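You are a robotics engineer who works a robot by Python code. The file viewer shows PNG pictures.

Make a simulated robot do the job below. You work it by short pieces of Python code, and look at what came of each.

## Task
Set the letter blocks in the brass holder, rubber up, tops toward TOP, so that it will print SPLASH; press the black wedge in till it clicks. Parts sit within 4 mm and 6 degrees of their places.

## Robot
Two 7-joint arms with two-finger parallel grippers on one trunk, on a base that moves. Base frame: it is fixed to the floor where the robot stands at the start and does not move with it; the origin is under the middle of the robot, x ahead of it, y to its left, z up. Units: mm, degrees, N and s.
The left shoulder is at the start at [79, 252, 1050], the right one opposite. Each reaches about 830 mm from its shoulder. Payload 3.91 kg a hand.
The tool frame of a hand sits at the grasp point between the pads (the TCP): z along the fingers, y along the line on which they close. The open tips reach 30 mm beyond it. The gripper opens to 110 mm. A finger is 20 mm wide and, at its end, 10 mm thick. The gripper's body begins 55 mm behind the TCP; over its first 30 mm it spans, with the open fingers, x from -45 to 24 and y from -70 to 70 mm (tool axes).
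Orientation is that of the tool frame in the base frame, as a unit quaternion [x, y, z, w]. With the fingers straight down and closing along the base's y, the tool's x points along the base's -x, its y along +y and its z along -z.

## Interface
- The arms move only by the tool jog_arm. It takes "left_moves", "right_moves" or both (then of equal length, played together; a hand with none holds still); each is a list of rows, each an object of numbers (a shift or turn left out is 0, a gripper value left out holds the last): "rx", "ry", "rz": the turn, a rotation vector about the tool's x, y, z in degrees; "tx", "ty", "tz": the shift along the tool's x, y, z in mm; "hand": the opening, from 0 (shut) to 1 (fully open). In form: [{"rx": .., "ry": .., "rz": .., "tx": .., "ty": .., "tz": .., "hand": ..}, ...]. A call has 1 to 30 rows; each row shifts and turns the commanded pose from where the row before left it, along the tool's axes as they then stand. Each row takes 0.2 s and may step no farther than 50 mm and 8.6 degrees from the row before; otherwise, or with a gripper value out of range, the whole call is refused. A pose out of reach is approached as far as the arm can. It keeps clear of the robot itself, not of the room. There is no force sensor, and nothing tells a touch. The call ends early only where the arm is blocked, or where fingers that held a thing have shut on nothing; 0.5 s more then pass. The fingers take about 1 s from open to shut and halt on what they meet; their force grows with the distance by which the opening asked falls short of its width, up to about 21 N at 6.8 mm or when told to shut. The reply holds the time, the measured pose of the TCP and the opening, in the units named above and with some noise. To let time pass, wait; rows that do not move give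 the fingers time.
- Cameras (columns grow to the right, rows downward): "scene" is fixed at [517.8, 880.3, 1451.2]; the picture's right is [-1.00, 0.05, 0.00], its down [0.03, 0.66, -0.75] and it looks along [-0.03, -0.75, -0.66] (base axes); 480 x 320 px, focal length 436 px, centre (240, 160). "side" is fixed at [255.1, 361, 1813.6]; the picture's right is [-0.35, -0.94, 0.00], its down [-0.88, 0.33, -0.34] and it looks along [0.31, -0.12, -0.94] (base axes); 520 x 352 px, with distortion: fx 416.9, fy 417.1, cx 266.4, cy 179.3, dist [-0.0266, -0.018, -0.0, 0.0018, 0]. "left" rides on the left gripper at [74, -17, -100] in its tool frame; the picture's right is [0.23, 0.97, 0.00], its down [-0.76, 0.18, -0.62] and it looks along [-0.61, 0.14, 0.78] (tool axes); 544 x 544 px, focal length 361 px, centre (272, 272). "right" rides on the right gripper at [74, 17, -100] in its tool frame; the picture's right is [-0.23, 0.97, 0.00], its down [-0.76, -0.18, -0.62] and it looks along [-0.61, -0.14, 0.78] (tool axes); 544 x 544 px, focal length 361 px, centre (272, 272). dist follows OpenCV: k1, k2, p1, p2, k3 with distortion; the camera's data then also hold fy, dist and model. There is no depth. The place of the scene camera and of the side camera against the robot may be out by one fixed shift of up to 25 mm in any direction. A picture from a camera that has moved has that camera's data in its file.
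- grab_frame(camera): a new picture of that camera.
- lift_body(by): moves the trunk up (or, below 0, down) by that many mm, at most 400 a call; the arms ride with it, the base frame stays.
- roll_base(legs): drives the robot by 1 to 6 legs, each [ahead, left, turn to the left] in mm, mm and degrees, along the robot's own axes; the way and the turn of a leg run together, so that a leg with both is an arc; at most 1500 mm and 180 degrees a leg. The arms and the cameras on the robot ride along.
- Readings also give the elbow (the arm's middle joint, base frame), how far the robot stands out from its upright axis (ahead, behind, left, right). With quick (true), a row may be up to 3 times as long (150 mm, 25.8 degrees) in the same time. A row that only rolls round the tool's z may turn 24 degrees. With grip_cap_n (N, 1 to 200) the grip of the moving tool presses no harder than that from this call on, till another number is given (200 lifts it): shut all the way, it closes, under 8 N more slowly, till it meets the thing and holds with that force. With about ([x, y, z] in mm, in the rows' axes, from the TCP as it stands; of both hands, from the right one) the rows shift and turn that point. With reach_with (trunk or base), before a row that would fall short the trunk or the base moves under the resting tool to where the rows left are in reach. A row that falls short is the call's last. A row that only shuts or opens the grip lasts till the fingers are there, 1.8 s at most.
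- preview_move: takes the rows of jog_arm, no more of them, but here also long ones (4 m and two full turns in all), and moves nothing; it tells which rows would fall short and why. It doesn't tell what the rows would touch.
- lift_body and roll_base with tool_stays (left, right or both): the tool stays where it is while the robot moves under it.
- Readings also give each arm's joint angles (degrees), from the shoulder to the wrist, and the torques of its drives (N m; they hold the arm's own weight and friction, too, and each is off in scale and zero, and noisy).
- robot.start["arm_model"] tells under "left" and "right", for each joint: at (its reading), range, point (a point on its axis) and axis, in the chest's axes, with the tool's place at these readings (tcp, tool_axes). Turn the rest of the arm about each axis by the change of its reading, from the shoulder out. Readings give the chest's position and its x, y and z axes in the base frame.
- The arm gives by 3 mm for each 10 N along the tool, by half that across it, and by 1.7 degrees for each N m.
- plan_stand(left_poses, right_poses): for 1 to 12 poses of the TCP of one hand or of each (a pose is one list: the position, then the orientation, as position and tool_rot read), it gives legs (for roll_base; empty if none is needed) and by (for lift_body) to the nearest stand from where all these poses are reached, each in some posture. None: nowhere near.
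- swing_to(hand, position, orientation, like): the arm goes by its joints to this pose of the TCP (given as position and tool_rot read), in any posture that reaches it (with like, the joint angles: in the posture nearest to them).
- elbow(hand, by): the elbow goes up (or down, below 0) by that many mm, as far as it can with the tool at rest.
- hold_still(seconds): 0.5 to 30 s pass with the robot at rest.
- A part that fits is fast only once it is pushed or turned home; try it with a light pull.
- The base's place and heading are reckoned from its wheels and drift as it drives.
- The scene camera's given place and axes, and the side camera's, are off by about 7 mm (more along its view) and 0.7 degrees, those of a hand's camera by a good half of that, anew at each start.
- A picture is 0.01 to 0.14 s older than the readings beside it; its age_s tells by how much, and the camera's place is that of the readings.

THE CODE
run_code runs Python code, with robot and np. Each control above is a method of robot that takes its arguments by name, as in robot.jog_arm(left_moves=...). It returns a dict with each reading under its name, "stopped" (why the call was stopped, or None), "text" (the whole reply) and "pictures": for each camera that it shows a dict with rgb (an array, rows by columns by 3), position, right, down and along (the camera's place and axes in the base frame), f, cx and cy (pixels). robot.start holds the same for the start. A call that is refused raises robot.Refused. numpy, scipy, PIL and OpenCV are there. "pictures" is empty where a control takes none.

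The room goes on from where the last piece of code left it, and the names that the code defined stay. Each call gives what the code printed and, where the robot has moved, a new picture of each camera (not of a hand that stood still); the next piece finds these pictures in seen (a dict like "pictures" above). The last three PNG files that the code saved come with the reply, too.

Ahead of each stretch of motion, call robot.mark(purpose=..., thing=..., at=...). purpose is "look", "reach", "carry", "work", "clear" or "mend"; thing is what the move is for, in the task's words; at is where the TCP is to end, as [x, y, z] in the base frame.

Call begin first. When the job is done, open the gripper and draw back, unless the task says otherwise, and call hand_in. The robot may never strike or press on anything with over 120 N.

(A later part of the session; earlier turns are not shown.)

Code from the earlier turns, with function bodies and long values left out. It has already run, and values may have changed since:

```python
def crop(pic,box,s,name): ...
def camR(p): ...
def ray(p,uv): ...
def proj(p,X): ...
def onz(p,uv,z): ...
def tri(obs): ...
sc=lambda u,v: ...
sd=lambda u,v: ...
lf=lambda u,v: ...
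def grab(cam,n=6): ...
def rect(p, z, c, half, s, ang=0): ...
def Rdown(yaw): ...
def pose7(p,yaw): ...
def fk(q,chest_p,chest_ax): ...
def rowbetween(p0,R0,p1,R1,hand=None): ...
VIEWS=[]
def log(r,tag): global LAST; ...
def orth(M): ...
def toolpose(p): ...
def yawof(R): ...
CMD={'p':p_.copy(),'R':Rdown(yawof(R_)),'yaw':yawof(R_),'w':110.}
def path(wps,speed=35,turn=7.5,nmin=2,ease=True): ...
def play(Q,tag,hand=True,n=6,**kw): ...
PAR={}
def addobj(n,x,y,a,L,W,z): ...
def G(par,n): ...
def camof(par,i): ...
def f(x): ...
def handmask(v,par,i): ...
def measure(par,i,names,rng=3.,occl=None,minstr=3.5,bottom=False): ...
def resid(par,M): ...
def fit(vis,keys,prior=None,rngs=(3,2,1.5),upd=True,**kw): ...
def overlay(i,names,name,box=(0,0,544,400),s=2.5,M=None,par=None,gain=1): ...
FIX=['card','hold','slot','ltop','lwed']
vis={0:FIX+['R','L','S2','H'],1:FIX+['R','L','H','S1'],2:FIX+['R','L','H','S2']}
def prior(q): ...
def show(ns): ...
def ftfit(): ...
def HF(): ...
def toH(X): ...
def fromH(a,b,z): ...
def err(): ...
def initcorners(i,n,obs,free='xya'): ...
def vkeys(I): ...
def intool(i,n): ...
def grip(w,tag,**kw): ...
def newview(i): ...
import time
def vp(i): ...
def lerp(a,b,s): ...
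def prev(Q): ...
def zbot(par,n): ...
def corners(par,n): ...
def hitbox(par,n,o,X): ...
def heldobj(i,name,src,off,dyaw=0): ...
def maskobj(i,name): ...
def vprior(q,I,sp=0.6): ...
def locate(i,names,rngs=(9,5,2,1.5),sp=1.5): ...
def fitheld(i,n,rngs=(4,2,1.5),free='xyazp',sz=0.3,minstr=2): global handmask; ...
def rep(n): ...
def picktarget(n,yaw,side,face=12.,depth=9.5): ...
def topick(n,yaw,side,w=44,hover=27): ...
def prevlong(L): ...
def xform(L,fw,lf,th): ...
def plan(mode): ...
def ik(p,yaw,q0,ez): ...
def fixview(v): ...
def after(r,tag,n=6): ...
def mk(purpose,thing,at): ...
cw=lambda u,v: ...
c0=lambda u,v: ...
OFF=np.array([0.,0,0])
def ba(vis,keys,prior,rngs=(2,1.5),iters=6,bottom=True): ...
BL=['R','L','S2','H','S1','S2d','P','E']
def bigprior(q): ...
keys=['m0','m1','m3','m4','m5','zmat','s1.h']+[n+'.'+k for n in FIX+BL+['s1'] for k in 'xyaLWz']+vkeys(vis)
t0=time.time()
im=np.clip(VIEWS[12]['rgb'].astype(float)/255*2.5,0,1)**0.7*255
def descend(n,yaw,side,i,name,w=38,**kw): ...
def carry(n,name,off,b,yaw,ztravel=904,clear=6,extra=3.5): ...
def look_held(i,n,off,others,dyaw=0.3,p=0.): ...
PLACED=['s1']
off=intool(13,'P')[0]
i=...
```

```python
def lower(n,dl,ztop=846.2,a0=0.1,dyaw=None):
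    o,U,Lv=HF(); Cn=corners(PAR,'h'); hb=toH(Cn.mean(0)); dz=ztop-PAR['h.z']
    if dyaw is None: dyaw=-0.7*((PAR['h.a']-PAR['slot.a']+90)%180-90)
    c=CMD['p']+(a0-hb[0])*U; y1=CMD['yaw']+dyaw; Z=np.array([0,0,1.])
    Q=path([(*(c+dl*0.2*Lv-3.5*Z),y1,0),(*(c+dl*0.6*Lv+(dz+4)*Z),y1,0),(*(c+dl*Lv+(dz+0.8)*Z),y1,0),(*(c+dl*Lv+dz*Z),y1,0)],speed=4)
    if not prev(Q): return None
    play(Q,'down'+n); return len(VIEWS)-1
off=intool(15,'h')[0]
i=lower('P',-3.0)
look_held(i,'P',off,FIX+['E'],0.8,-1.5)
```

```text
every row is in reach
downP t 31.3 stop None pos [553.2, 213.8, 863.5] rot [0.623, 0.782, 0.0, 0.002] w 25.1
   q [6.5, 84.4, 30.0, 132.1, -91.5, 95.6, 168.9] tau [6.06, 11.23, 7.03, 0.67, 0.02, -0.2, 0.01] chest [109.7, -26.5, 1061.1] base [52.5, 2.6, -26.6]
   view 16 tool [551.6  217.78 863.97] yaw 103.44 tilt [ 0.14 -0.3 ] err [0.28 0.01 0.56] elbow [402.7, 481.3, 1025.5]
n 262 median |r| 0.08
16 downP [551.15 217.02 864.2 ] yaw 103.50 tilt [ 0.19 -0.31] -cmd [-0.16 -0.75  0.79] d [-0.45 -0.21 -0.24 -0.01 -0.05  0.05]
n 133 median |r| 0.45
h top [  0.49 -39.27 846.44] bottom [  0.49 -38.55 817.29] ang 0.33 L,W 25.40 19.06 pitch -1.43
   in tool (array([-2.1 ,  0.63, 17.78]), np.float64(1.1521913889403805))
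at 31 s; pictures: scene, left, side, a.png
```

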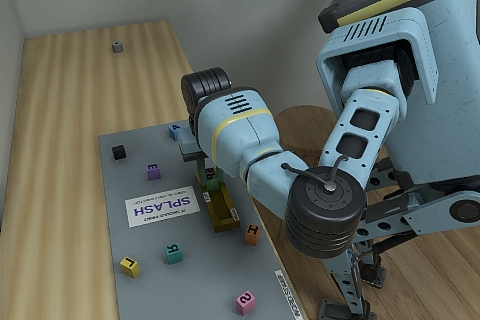

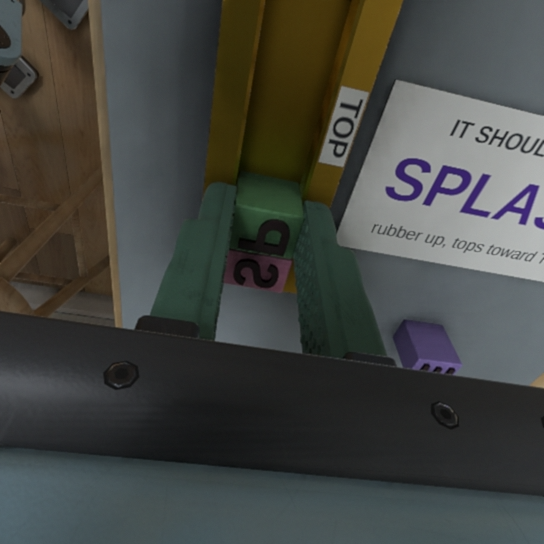

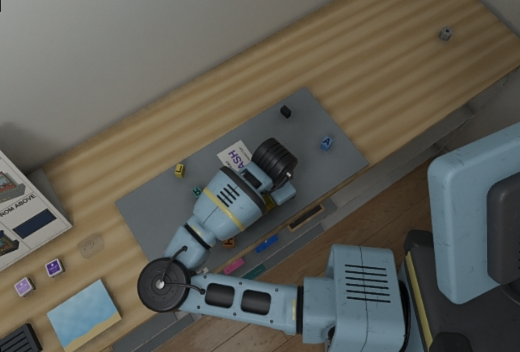

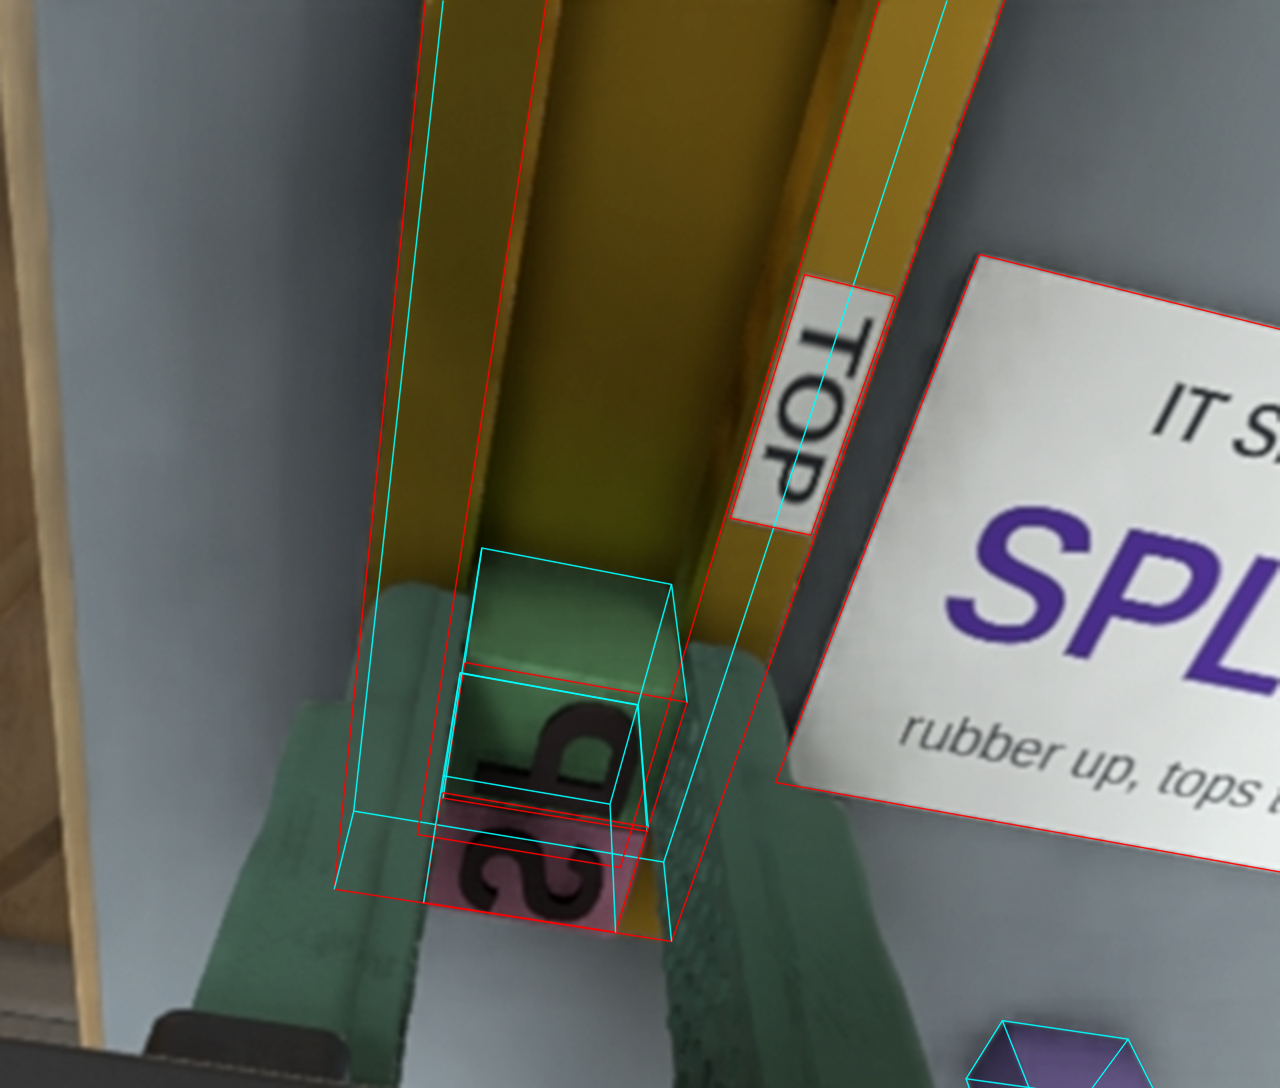

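```python
def release(name,new,others):
    mk('clear',name,CMD['p']+[0,0,20]); grip(37,'rel'+new); i=len(VIEWS)-1
    addobj(new,*G(PAR,'h')); PAR[new+'.z']=846.2; PAR[new+'.h']=29.2
    PLACED.append(new); m=np.zeros((544,544),bool)
    for n in PLACED: maskobj(i,n); m|=VIEWS[i]['mask']
    VIEWS[i]['mask']=m; locate(i,others); VIEWS[i].pop('mask')
    fit({i:[new]},[new+'.'+k for k in 'xya'],rngs=(3,2,1.5),bottom=True); rep(new); VIEWS[i]['mask']=m
    crop(VIEWS[i],(190,150,350,320),6,'b.png')
def goto(n,name,yaw,side,others,**kw):
    t,Q=topick(n,yaw,side,**kw)
    if not prev(Q): return None
    mk('reach',name,t); play(Q,'hover'+n); i=len(VIEWS)-1
    locate(i,others+[n]); overlay(i,others+[n],'a.png'); return i
release('letter block P','p1',FIX+['E'])
i=goto('L','letter block L',PAR['L.a']+450,-1,FIX+['R','E'])
```

```text
relp1 t 31.9 stop None pos [553.1, 213.7, 863.5] rot [0.623, 0.782, 0.0, 0.002] w 37.3
   q [6.4, 84.5, 29.9, 132.1, -91.5, 95.6, 169.0] tau [6.44, 10.28, 7.58, 0.26, 0.0, 0.05, -0.08] chest [109.8, -26.6, 1061.1] base [52.5, 2.6, -26.6]
   view 17 tool [551.52 217.67 863.95] yaw 103.45 tilt [ 0.16 -0.26] err [ 0.2  -0.1   0.54] elbow [400.1, 479.8, 1025.2]
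n 232 median |r| 0.07
17 relp1 [551.1  216.91 864.26] yaw 103.51 tilt [ 0.18 -0.28] -cmd [-0.21 -0.85  0.85] d [-0.43 -0.19 -0.14 -0.03 -0.02  0.07]
n 138 median |r| 0.48
p1 top [ -0.26 -38.47 846.2 ] bottom [ -0.26 -38.47 817.  ] ang -0.52 L,W 25.40 19.06 pitch 0.00
every row is in reach
hoverL t 35.2 stop None pos [700.0, 414.0, 886.6] rot [0.873, 0.487, 0.0, 0.002] w 44.0
   q [5.7, 85.3, 36.9, 84.7, -94.9, 98.9, 76.6] tau [6.8, 16.02, 8.4, 0.76, -0.02, 0.14, -0.06] chest [110.5, -27.4, 1060.0] base [52.5, 2.6, -26.6]
   view 18 tool [696.83 418.45 886.59] yaw 58.77 tilt [ 0.13 -0.35] err [0.21 0.94 1.17] elbow [404.7, 481.8, 1028.8]
n 79 median |r| 0.22
18 hoverL [697.09 417.84 886.3 ] yaw 58.77 tilt [ 0.11 -0.35] -cmd [0.46 0.32 0.88] d [ 0.11  0.7  -0.29 -0.    0.02  0.01]
at 35 s; pictures: scene, left, side, b.png, a.png
```

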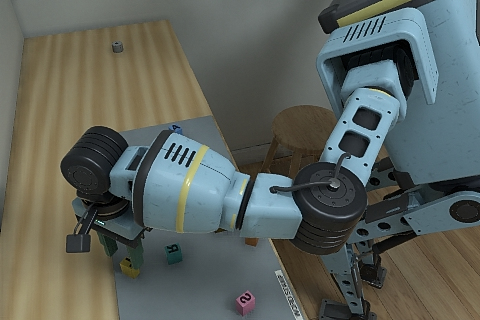

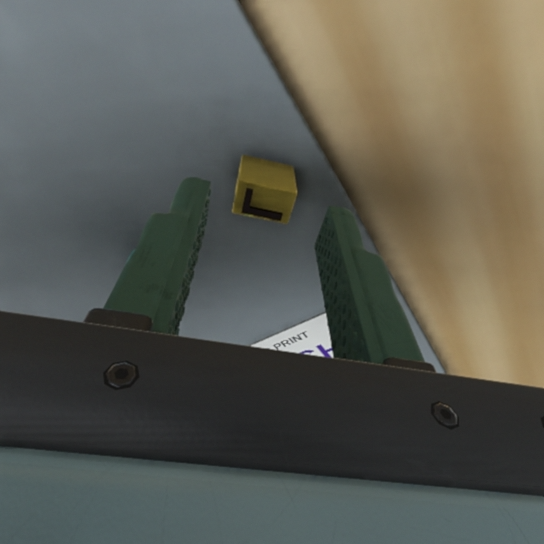

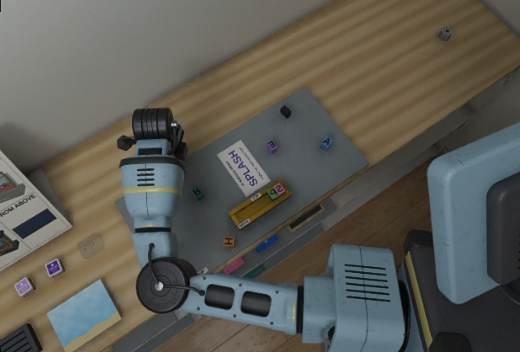

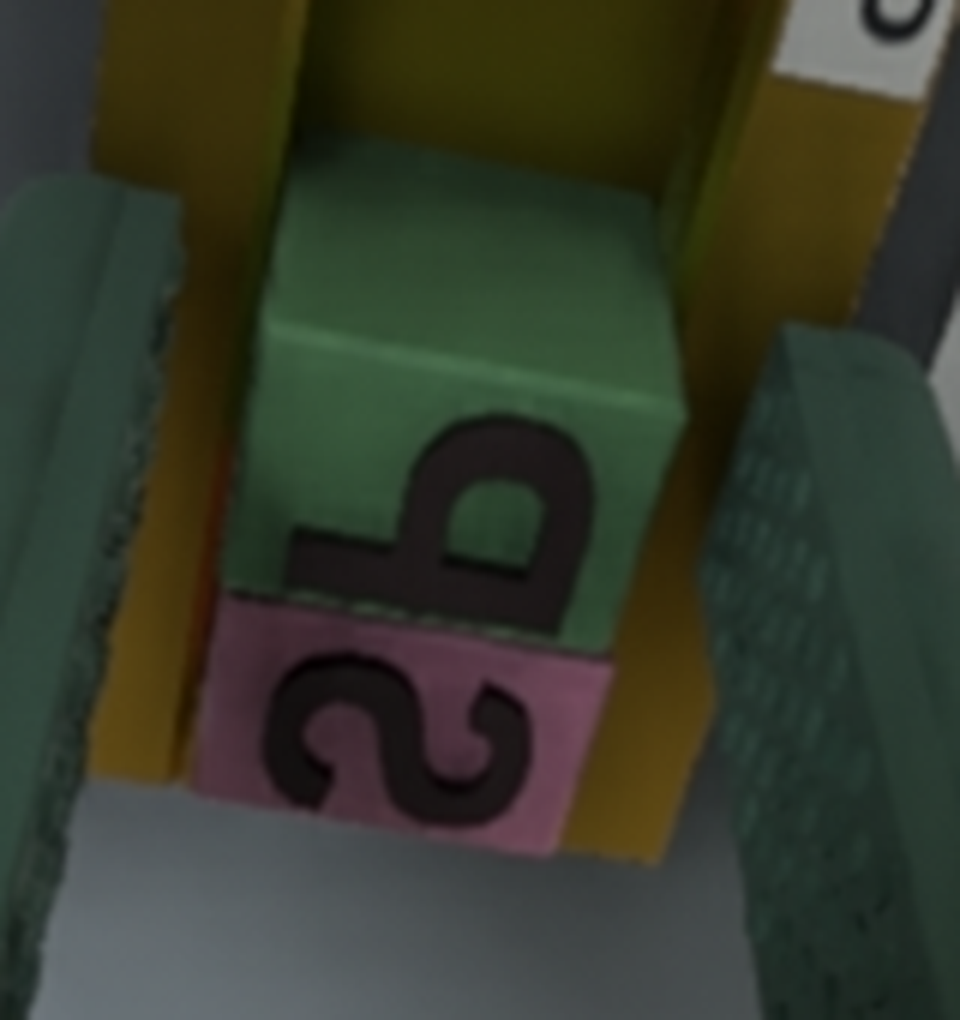

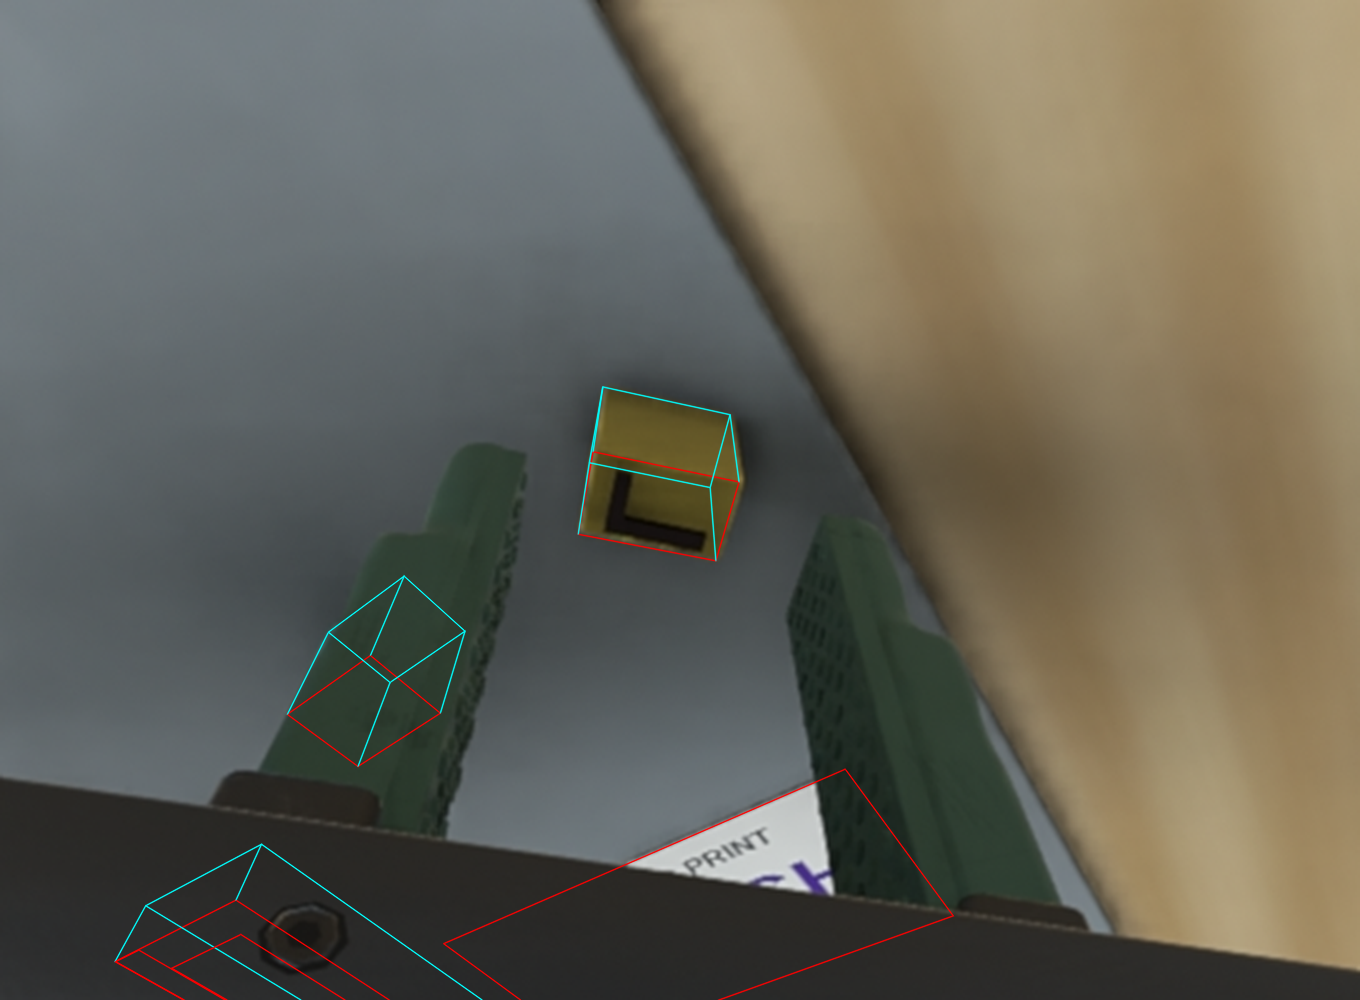

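```python
OFF=np.array([0,0,0.6])
i=descend('L',PAR['L.a']+450,-1,18,'letter block L')
locate(i,['card','R','L'],rngs=(5,2,1.5),sp=0.7); print(intool(i,'L'))
overlay(i,['card','R','L'],'a.png',box=(90,80,490,380),s=3.2)
```

```text
atL t 36.2 stop None pos [700.4, 411.5, 857.3] rot [0.873, 0.487, 0.0, 0.001] w 39.5
   q [4.3, 84.6, 33.9, 85.0, -95.0, 94.6, 76.8] tau [7.66, 14.89, 8.74, 1.13, -0.16, 0.02, -0.06] chest [110.6, -27.4, 1060.0] base [52.5, 2.6, -26.6]
   view 19 tool [697.3  416.65 857.99] yaw 58.68 tilt [ 0.08 -0.32] err [ 1.14 -0.54  0.01] elbow [399.5, 482.2, 1025.4]
n 79 median |r| 0.30
19 atL [696.21 416.09 857.49] yaw 58.70 tilt [ 0.06 -0.32] -cmd [ 0.05 -1.1  -0.49] d [-1.27  0.07 -1.19  0.01  0.02  0.02]
(array([-2.41, -0.26, 17.38]), np.float64(0.03537864561621973))
at 36 s; pictures: scene, left, side, a.png
```

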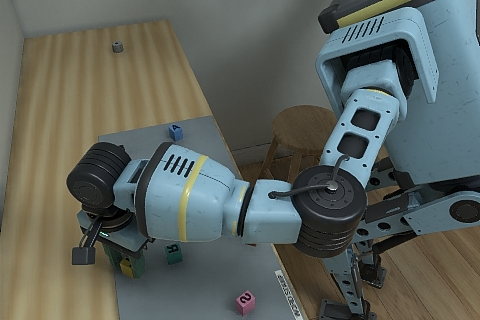

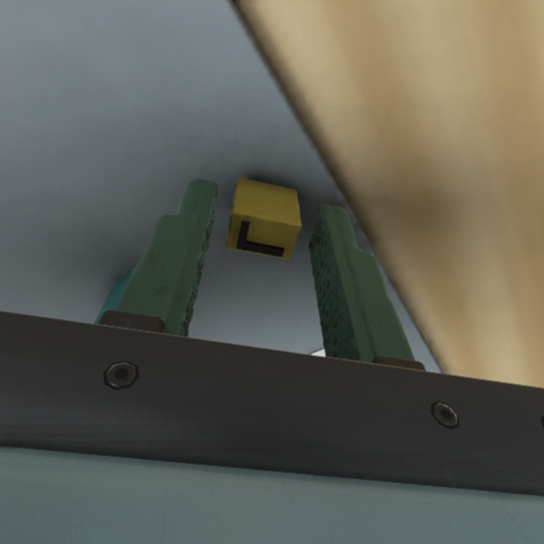

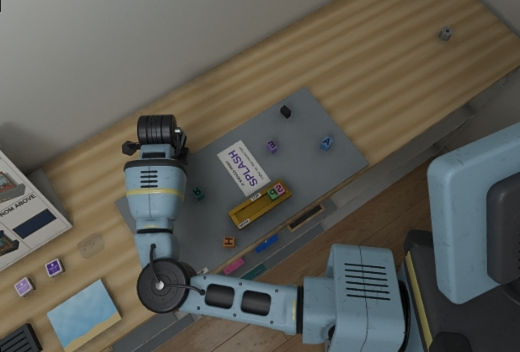

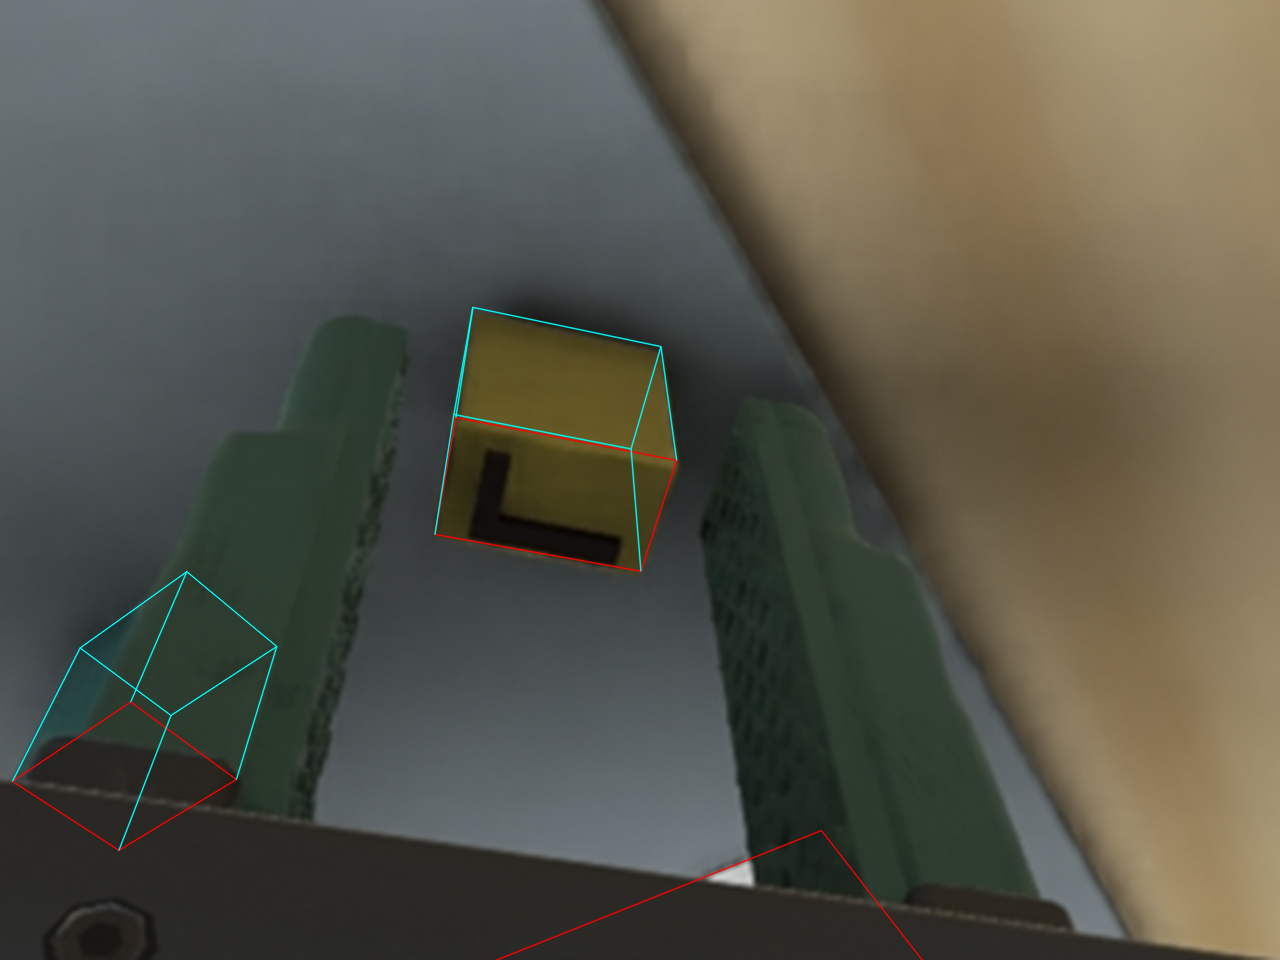

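```python
off=np.array([-2.9,0.3,18.0])
v=grip(0,'gripL')
if 22<LAST['left_gripper_width']<28:
    HY=PAR['slot.a']+450-0.5
    i=carry('L','letter block L',off,-21,HY)
    if i: look_held(i,'L',off,FIX+['E'])
```

```text
gripL t 36.7 stop None pos [700.4, 411.6, 857.1] rot [0.873, 0.487, 0.0, 0.001] w 25.1
   q [4.3, 84.6, 33.9, 85.0, -95.0, 94.6, 76.8] tau [7.28, 15.47, 8.56, 0.9, -0.1, -0.03, -0.04] chest [110.6, -27.4, 1060.0] base [52.5, 2.6, -26.6]
   view 20 tool [697.29 416.74 857.85] yaw 58.68 tilt [ 0.07 -0.33] err [ 1.13 -0.45 -0.13] elbow [399.5, 482.2, 1025.4]
every row is in reach
overL t 40.1 stop None pos [546.5, 234.8, 881.1] rot [0.622, 0.783, -0.001, 0.004] w 25.1
   q [6.4, 78.0, 37.4, 132.8, -91.0, 104.4, 165.8] tau [5.49, 10.77, 7.44, 0.42, -0.03, 0.04, -0.1] chest [110.5, -27.3, 1060.5] base [52.5, 2.6, -26.6]
   view 21 tool [545.41 238.86 881.88] yaw 103.58 tilt [ 0.27 -0.43] err [-0.06  0.12 -1.07] elbow [385.3, 485.7, 996.3]
n 260 median |r| 0.12
21 overL [545.18 237.41 882.31] yaw 103.59 tilt [ 0.27 -0.45] -cmd [-0.29 -1.34 -0.65] d [-0.92 -1.03 -0.36 -0.03 -0.01  0.01]
n 123 median |r| 0.26
h top [ -0.85 -19.17 864.42] bottom [ -0.85 -19.54 835.28] ang -0.52 L,W 25.48 16.17 pitch 0.72
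   in tool (array([-3.19,  0.03, 17.92]), np.float64(0.21084473817235505))
at 40 s; pictures: scene, left, side, a.png
```

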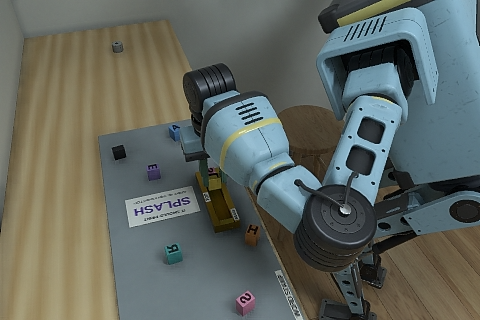

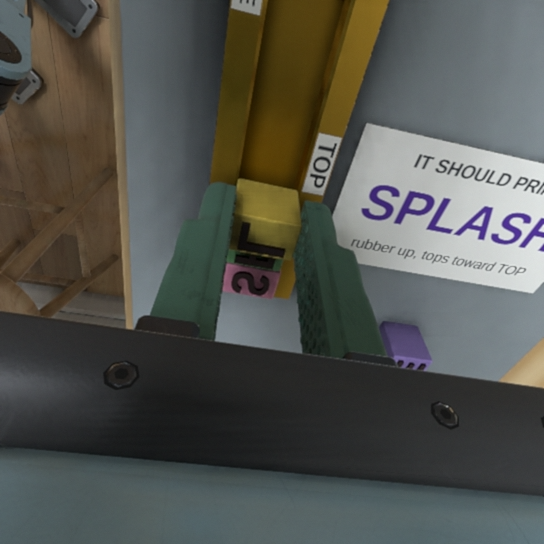

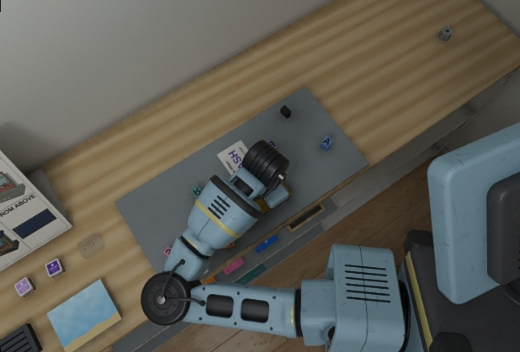

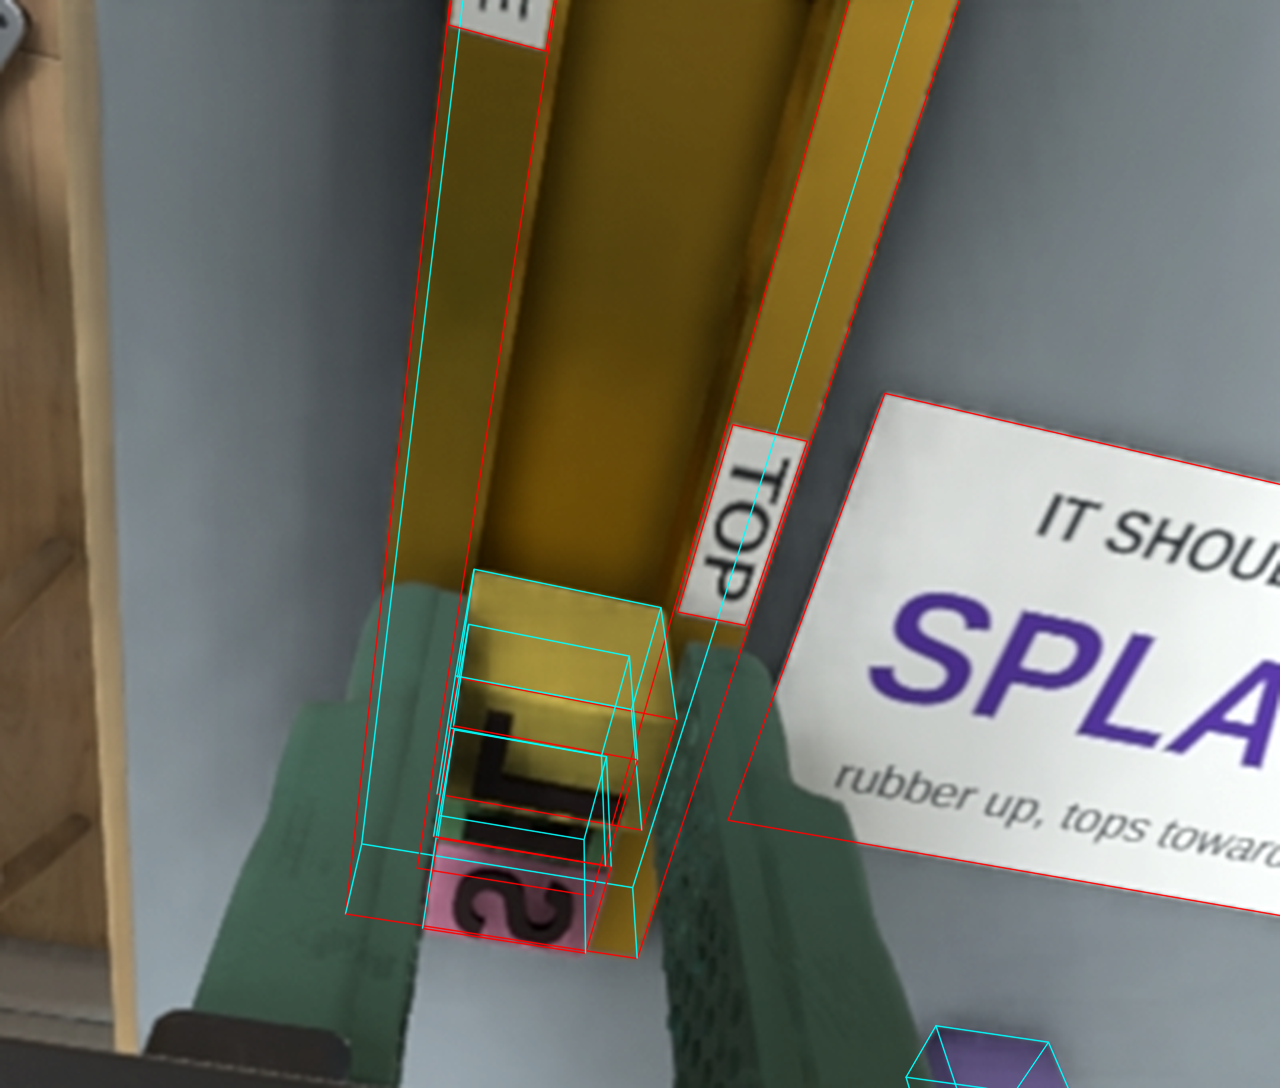

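```python
off=intool(21,'h')[0]
i=lower('L',-1.6,a0=0.0)
look_held(i,'L',off,FIX+['E'],0.2,0.5)
```

```text
every row is in reach
downL t 41.5 stop None pos [547.9, 231.9, 865.2] rot [0.619, 0.785, -0.001, 0.003] w 25.1
   q [5.3, 77.7, 35.1, 132.7, -93.5, 102.0, 166.0] tau [5.16, 10.59, 7.59, 0.72, -0.12, -0.01, -0.09] chest [110.5, -27.4, 1060.5] base [52.5, 2.6, -26.6]
   view 22 tool [546.1  236.09 865.  ] yaw 104.01 tilt [ 0.28 -0.37] err [-0.59 -1.31  0.26] elbow [380.8, 486.1, 990.5]
n 220 median |r| 0.10
22 downL [546.32 235.6  865.73] yaw 104.07 tilt [ 0.28 -0.4 ] -cmd [-0.37 -1.8   0.99] d [ 0.26 -0.19  0.92 -0.03  0.    0.06]
n 126 median |r| 0.30
h top [ -0.21 -21.24 847.92] bottom [ -0.21 -21.61 818.78] ang 0.31 L,W 25.48 16.17 pitch 0.73
   in tool (array([-3.25, -0.02, 17.84]), np.float64(0.560409380435047))
at 42 s; pictures: scene, left, side, a.png
```

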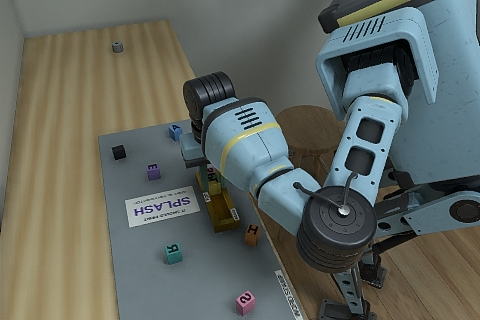

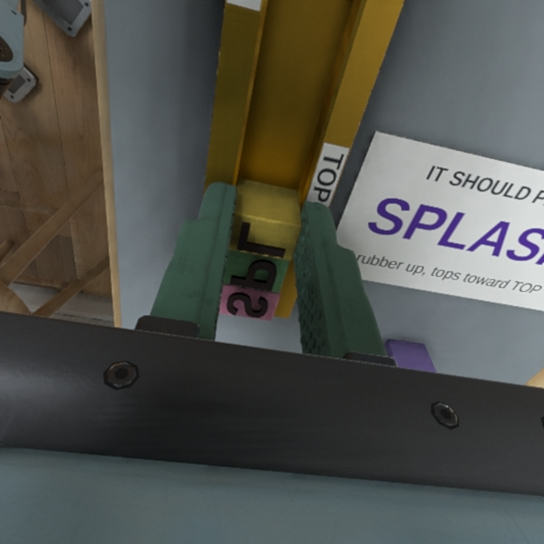

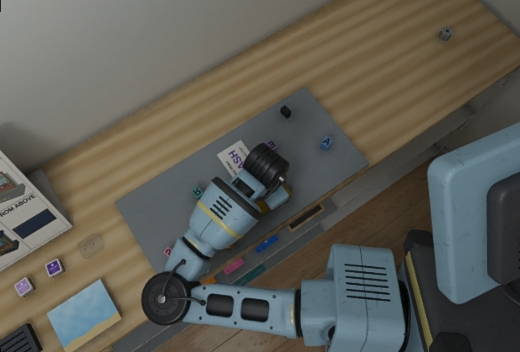

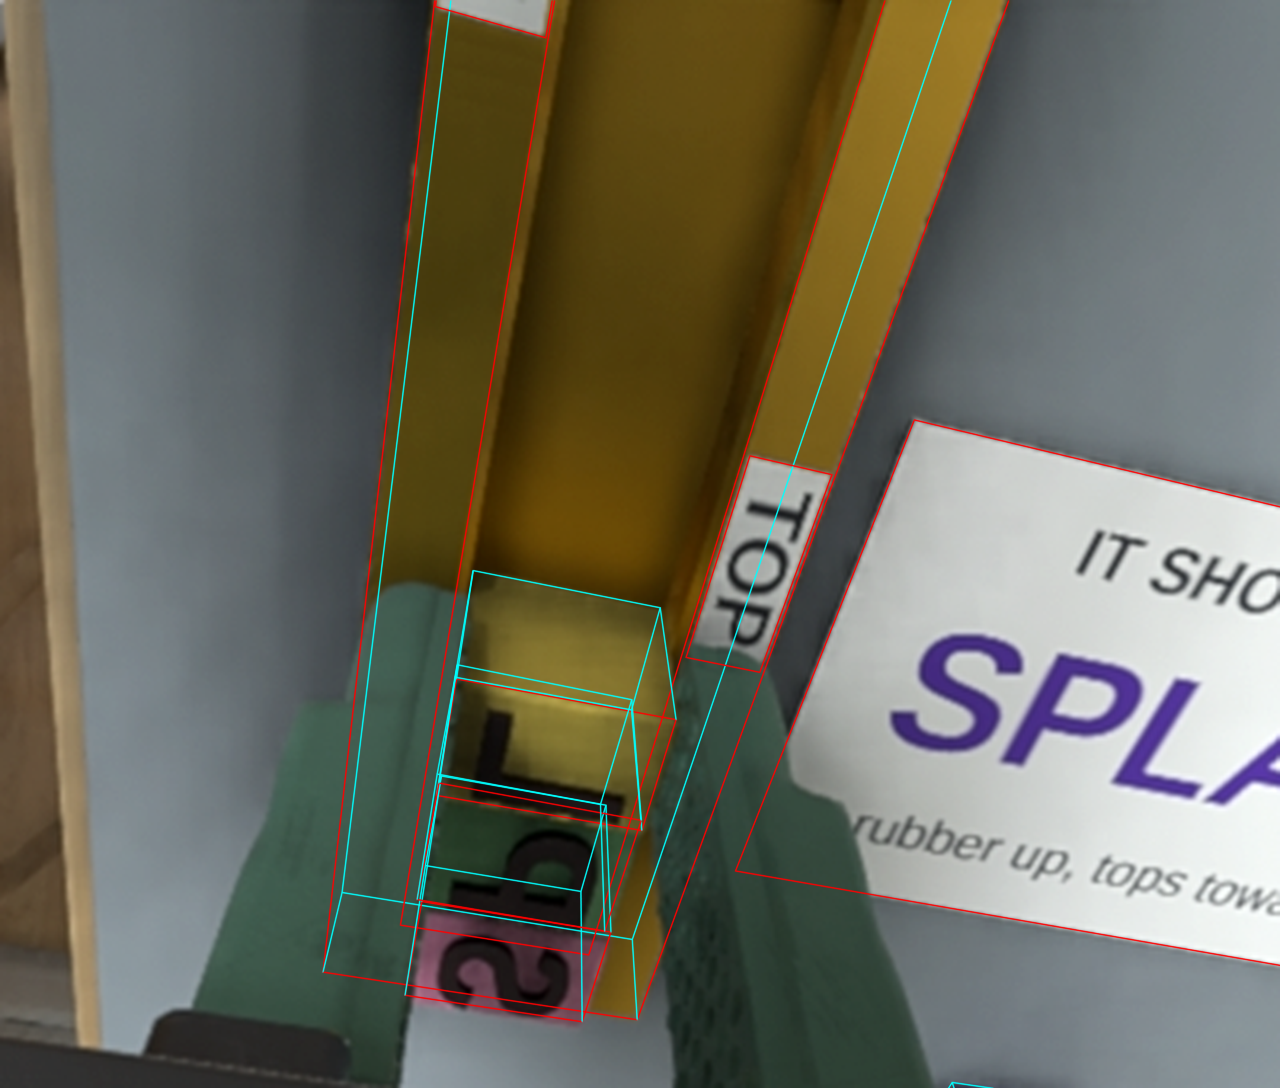

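```python
def release(name,new,others,dz=0.):
    if dz:
        r=robot.jog_arm(left_moves=[{'tz':dz}]); CMD['p']=CMD['p']-[0,0,dz]; log(r,'seat')
    mk('clear',name,CMD['p']+[0,0,20]); grip(37,'rel'+new); i=len(VIEWS)-1
    addobj(new,*G(PAR,'h')); PAR[new+'.z']=846.2; PAR[new+'.h']=29.2
    PLACED.append(new); m=np.zeros((544,544),bool)
    for n in PLACED: maskobj(i,n); m|=VIEWS[i]['mask']
    VIEWS[i]['mask']=m; locate(i,others); VIEWS[i].pop('mask')
    fit({i:[new]},[new+'.'+k for k in 'xya'],rngs=(3,2,1.5),bottom=True); rep(new); VIEWS[i]['mask']=m
    crop(VIEWS[i],(180,150,350,340),6,'b.png')
release('letter block L','l1',FIX+['E'],dz=1.7)
t,Q=topick('A',PAR['A.a']+450,-1,hover=30)
if prev(Q):
    mk('reach','letter block A',t); play(Q,'hoverA'); i=len(VIEWS)-1
    overlay(i,['A'],'a.png')
```

```text
seat t 42.1 stop None pos [549.1, 233.0, 863.6] rot [0.619, 0.785, -0.002, 0.003] w 25.1
   q [5.2, 77.6, 34.9, 132.7, -93.7, 101.8, 165.9] tau [5.26, 10.46, 7.24, 0.69, -0.1, -0.01, -0.07] chest [110.5, -27.4, 1060.5] base [52.5, 2.6, -26.6]
rell1 t 42.7 stop None pos [549.0, 233.0, 863.5] rot [0.619, 0.785, -0.002, 0.003] w 36.9
   q [5.2, 77.6, 34.9, 132.7, -93.7, 101.8, 165.9] tau [5.63, 10.98, 7.26, 0.8, -0.04, 0.01, -0.05] chest [110.5, -27.4, 1060.5] base [52.5, 2.6, -26.6]
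   view 23 tool [546.68 237.03 863.64] yaw 103.99 tilt [ 0.28 -0.44] err [-0.01 -0.37  0.6 ] elbow [382.2, 487.9, 991.4]
n 195 median |r| 0.10
23 rell1 [546.31 235.76 863.78] yaw 104.05 tilt [ 0.26 -0.45] -cmd [-0.37 -1.64  0.74] d [ 0.19 -0.8  -0.   -0.01  0.01  0.06]
n 129 median |r| 0.48
l1 top [  0.18 -20.96 846.2 ] bottom [  0.18 -20.96 817.  ] ang 0.24 L,W 25.48 16.17 pitch 0.00
every row is in reach
hoverA t 45.9 stop None pos [635.2, 30.5, 887.0] rot [0.944, 0.331, -0.001, 0.001] w 44.1
   q [-19.9, 133.9, 44.9, 106.9, -69.4, 68.3, 111.9] tau [15.19, 3.44, 7.45, -2.03, -0.13, -0.07, -0.03] chest [110.6, -27.3, 1060.0] base [52.5, 2.6, -26.6]
   view 24 tool [635.13  34.71 888.35] yaw 39.10 tilt [-0.18 -0.24] err [-0.44 -0.49  0.7 ] elbow [525.8, 301.5, 1181.5]
at 46 s; pictures: scene, left, side, b.png, a.png
```

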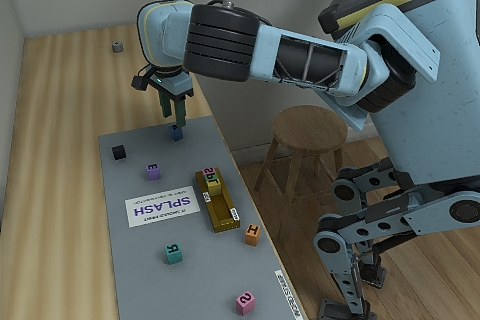

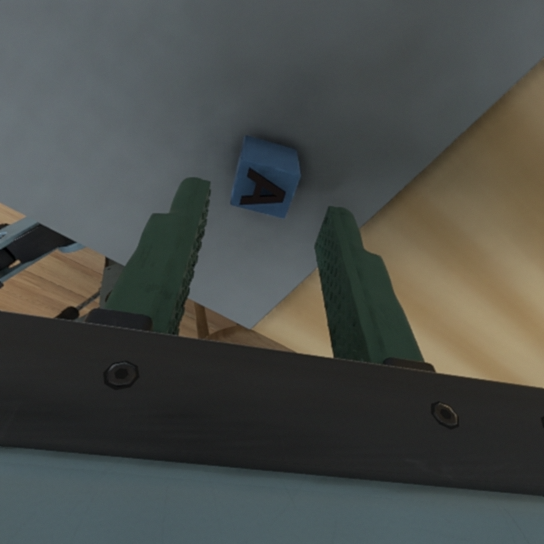

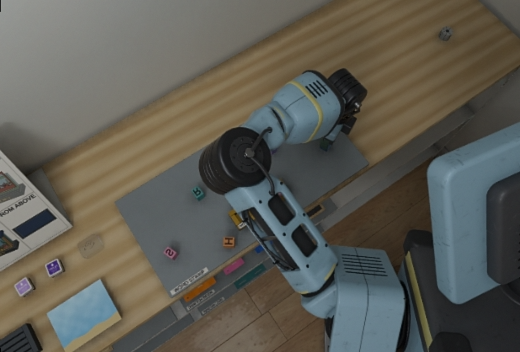

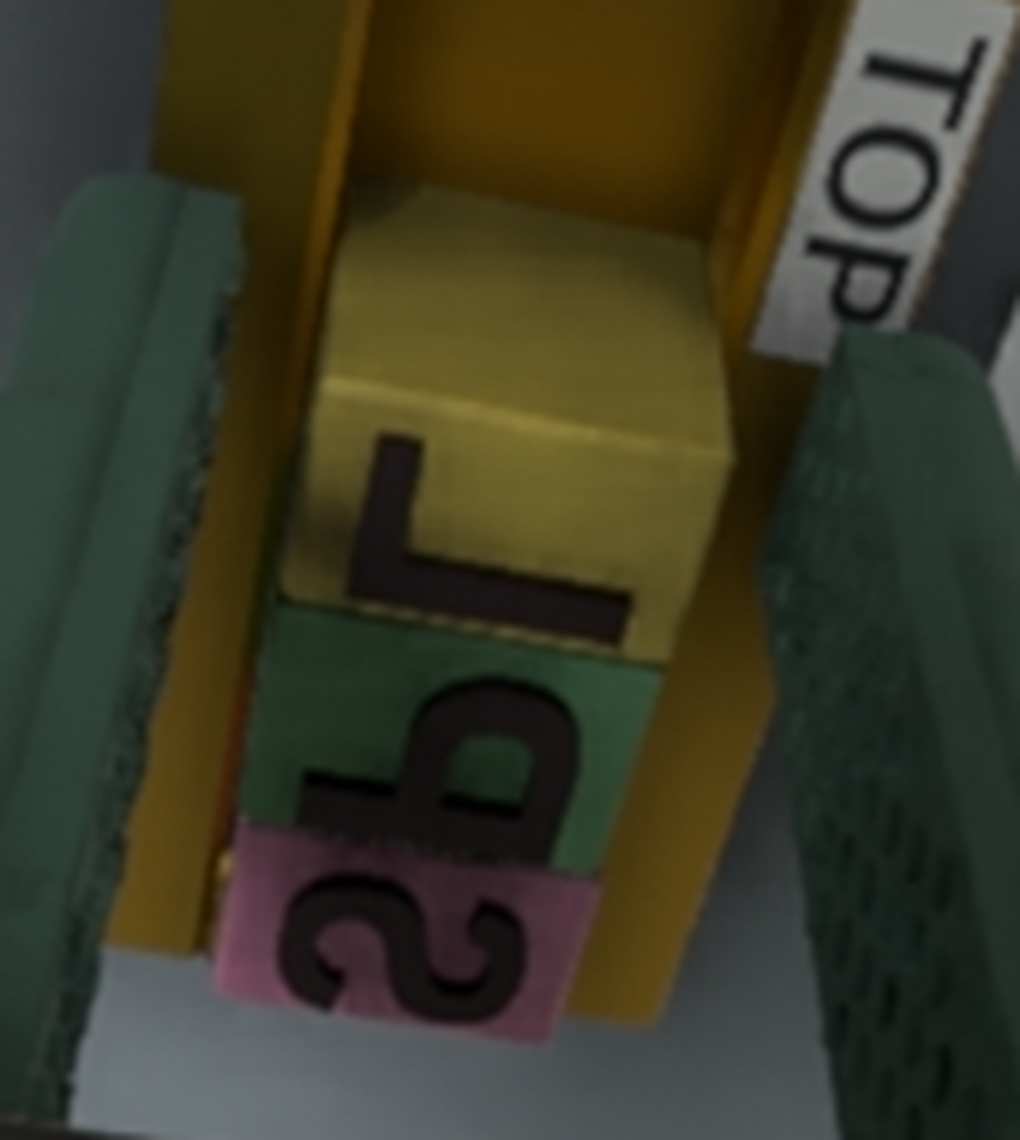

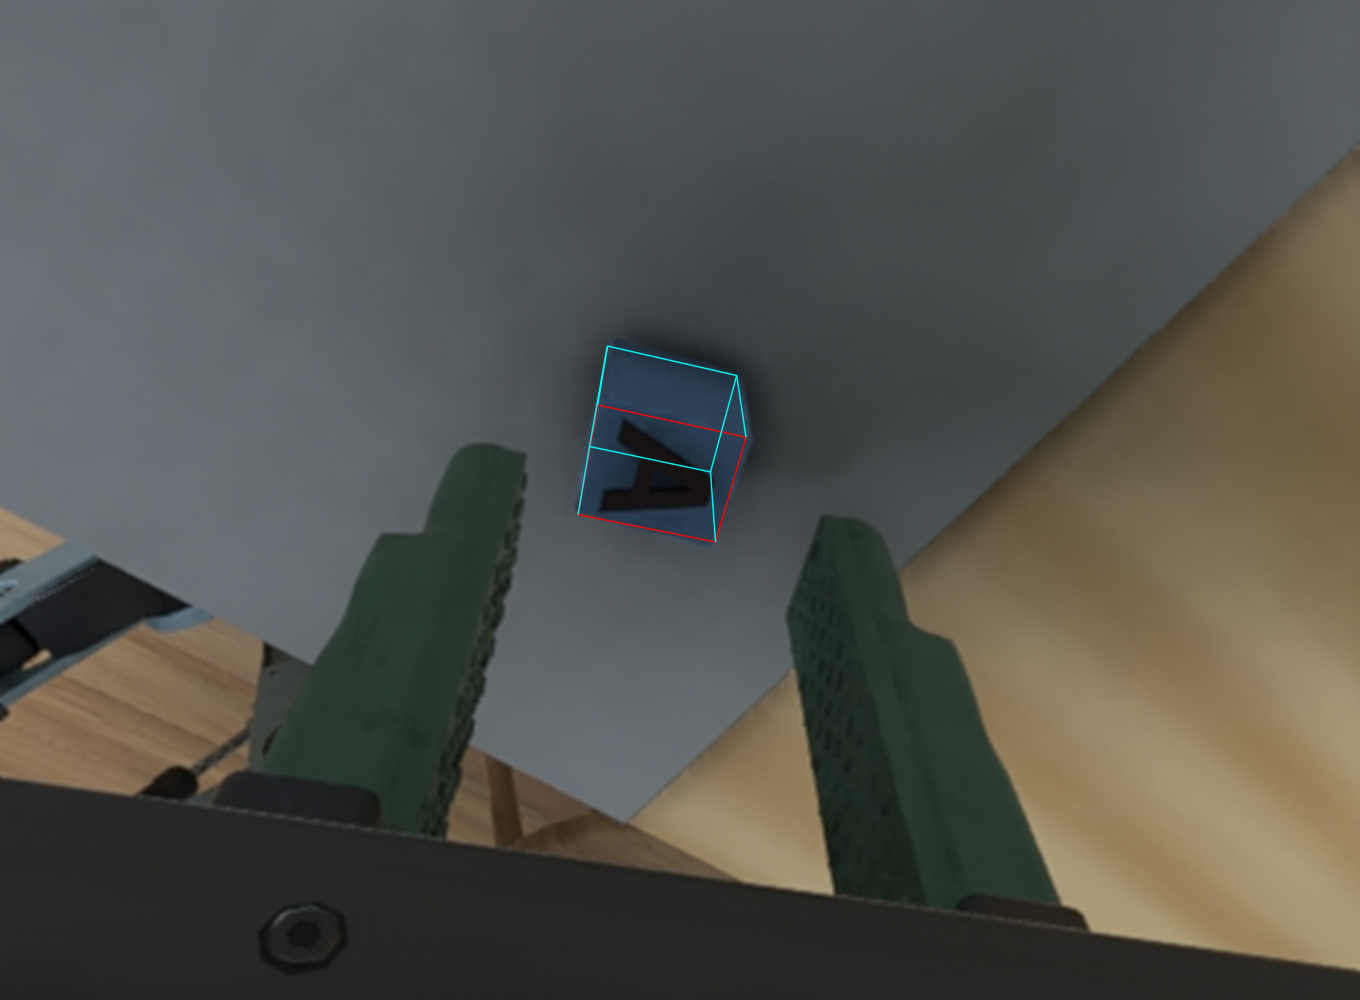

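```python
def midview(i):
    v=VIEWS[i]; mid=(np.array(v['r']['left_position'])-v['tp'][0])/2
    for j in range(3): PAR['v%d.%d'%(i,j)]=mid[j]
midview(24); PAR['A.z']=840.15; PAR['A.L']=25.6
fit({24:['A']},['A.'+k for k in 'xyaW'],rngs=(5,3,2,1.5),bottom=True,minstr=2); show(['A'])
i=descend('A',PAR['A.a']+450,-1,24,'letter block A',face=12.5)
midview(i); locate(i,['A'],rngs=(5,2,1.5),sp=0.6); print(intool(i,'A'))
overlay(i,['A'],'a.png',box=(90,80,490,380),s=3.2)
```

```text
n 114 median |r| 0.32
mount [-4.01  3.11  3.18 -0.37 -0.01  0.2 ]
A [635.36  35.73 -54.66  25.6   22.05 840.15]
atA t 46.9 stop None pos [637.4, 30.9, 859.1] rot [0.955, 0.298, -0.001, 0.001] w 38.5
   q [-24.2, 133.5, 45.1, 106.7, -72.8, 65.9, 109.0] tau [15.29, 3.11, 7.33, -1.86, -0.12, -0.1, -0.01] chest [110.5, -27.8, 1061.9] base [52.5, 2.6, -26.6]
   view 25 tool [637.12  35.93 859.37] yaw 35.44 tilt [-0.22 -0.15] err [ 0.23 -1.3   1.27] elbow [532.5, 294.3, 1164.4]
n 107 median |r| 0.23
25 atA [637.11  35.99 858.81] yaw 35.42 tilt [-0.24 -0.17] -cmd [ 0.21 -1.23  0.71] d [ 0.21  0.3  -0.83 -0.02  0.01 -0.02]
(array([-1.48, -0.8 , 18.67]), np.float64(-0.0720117586457718))
at 47 s; pictures: scene, left, side, a.png
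```

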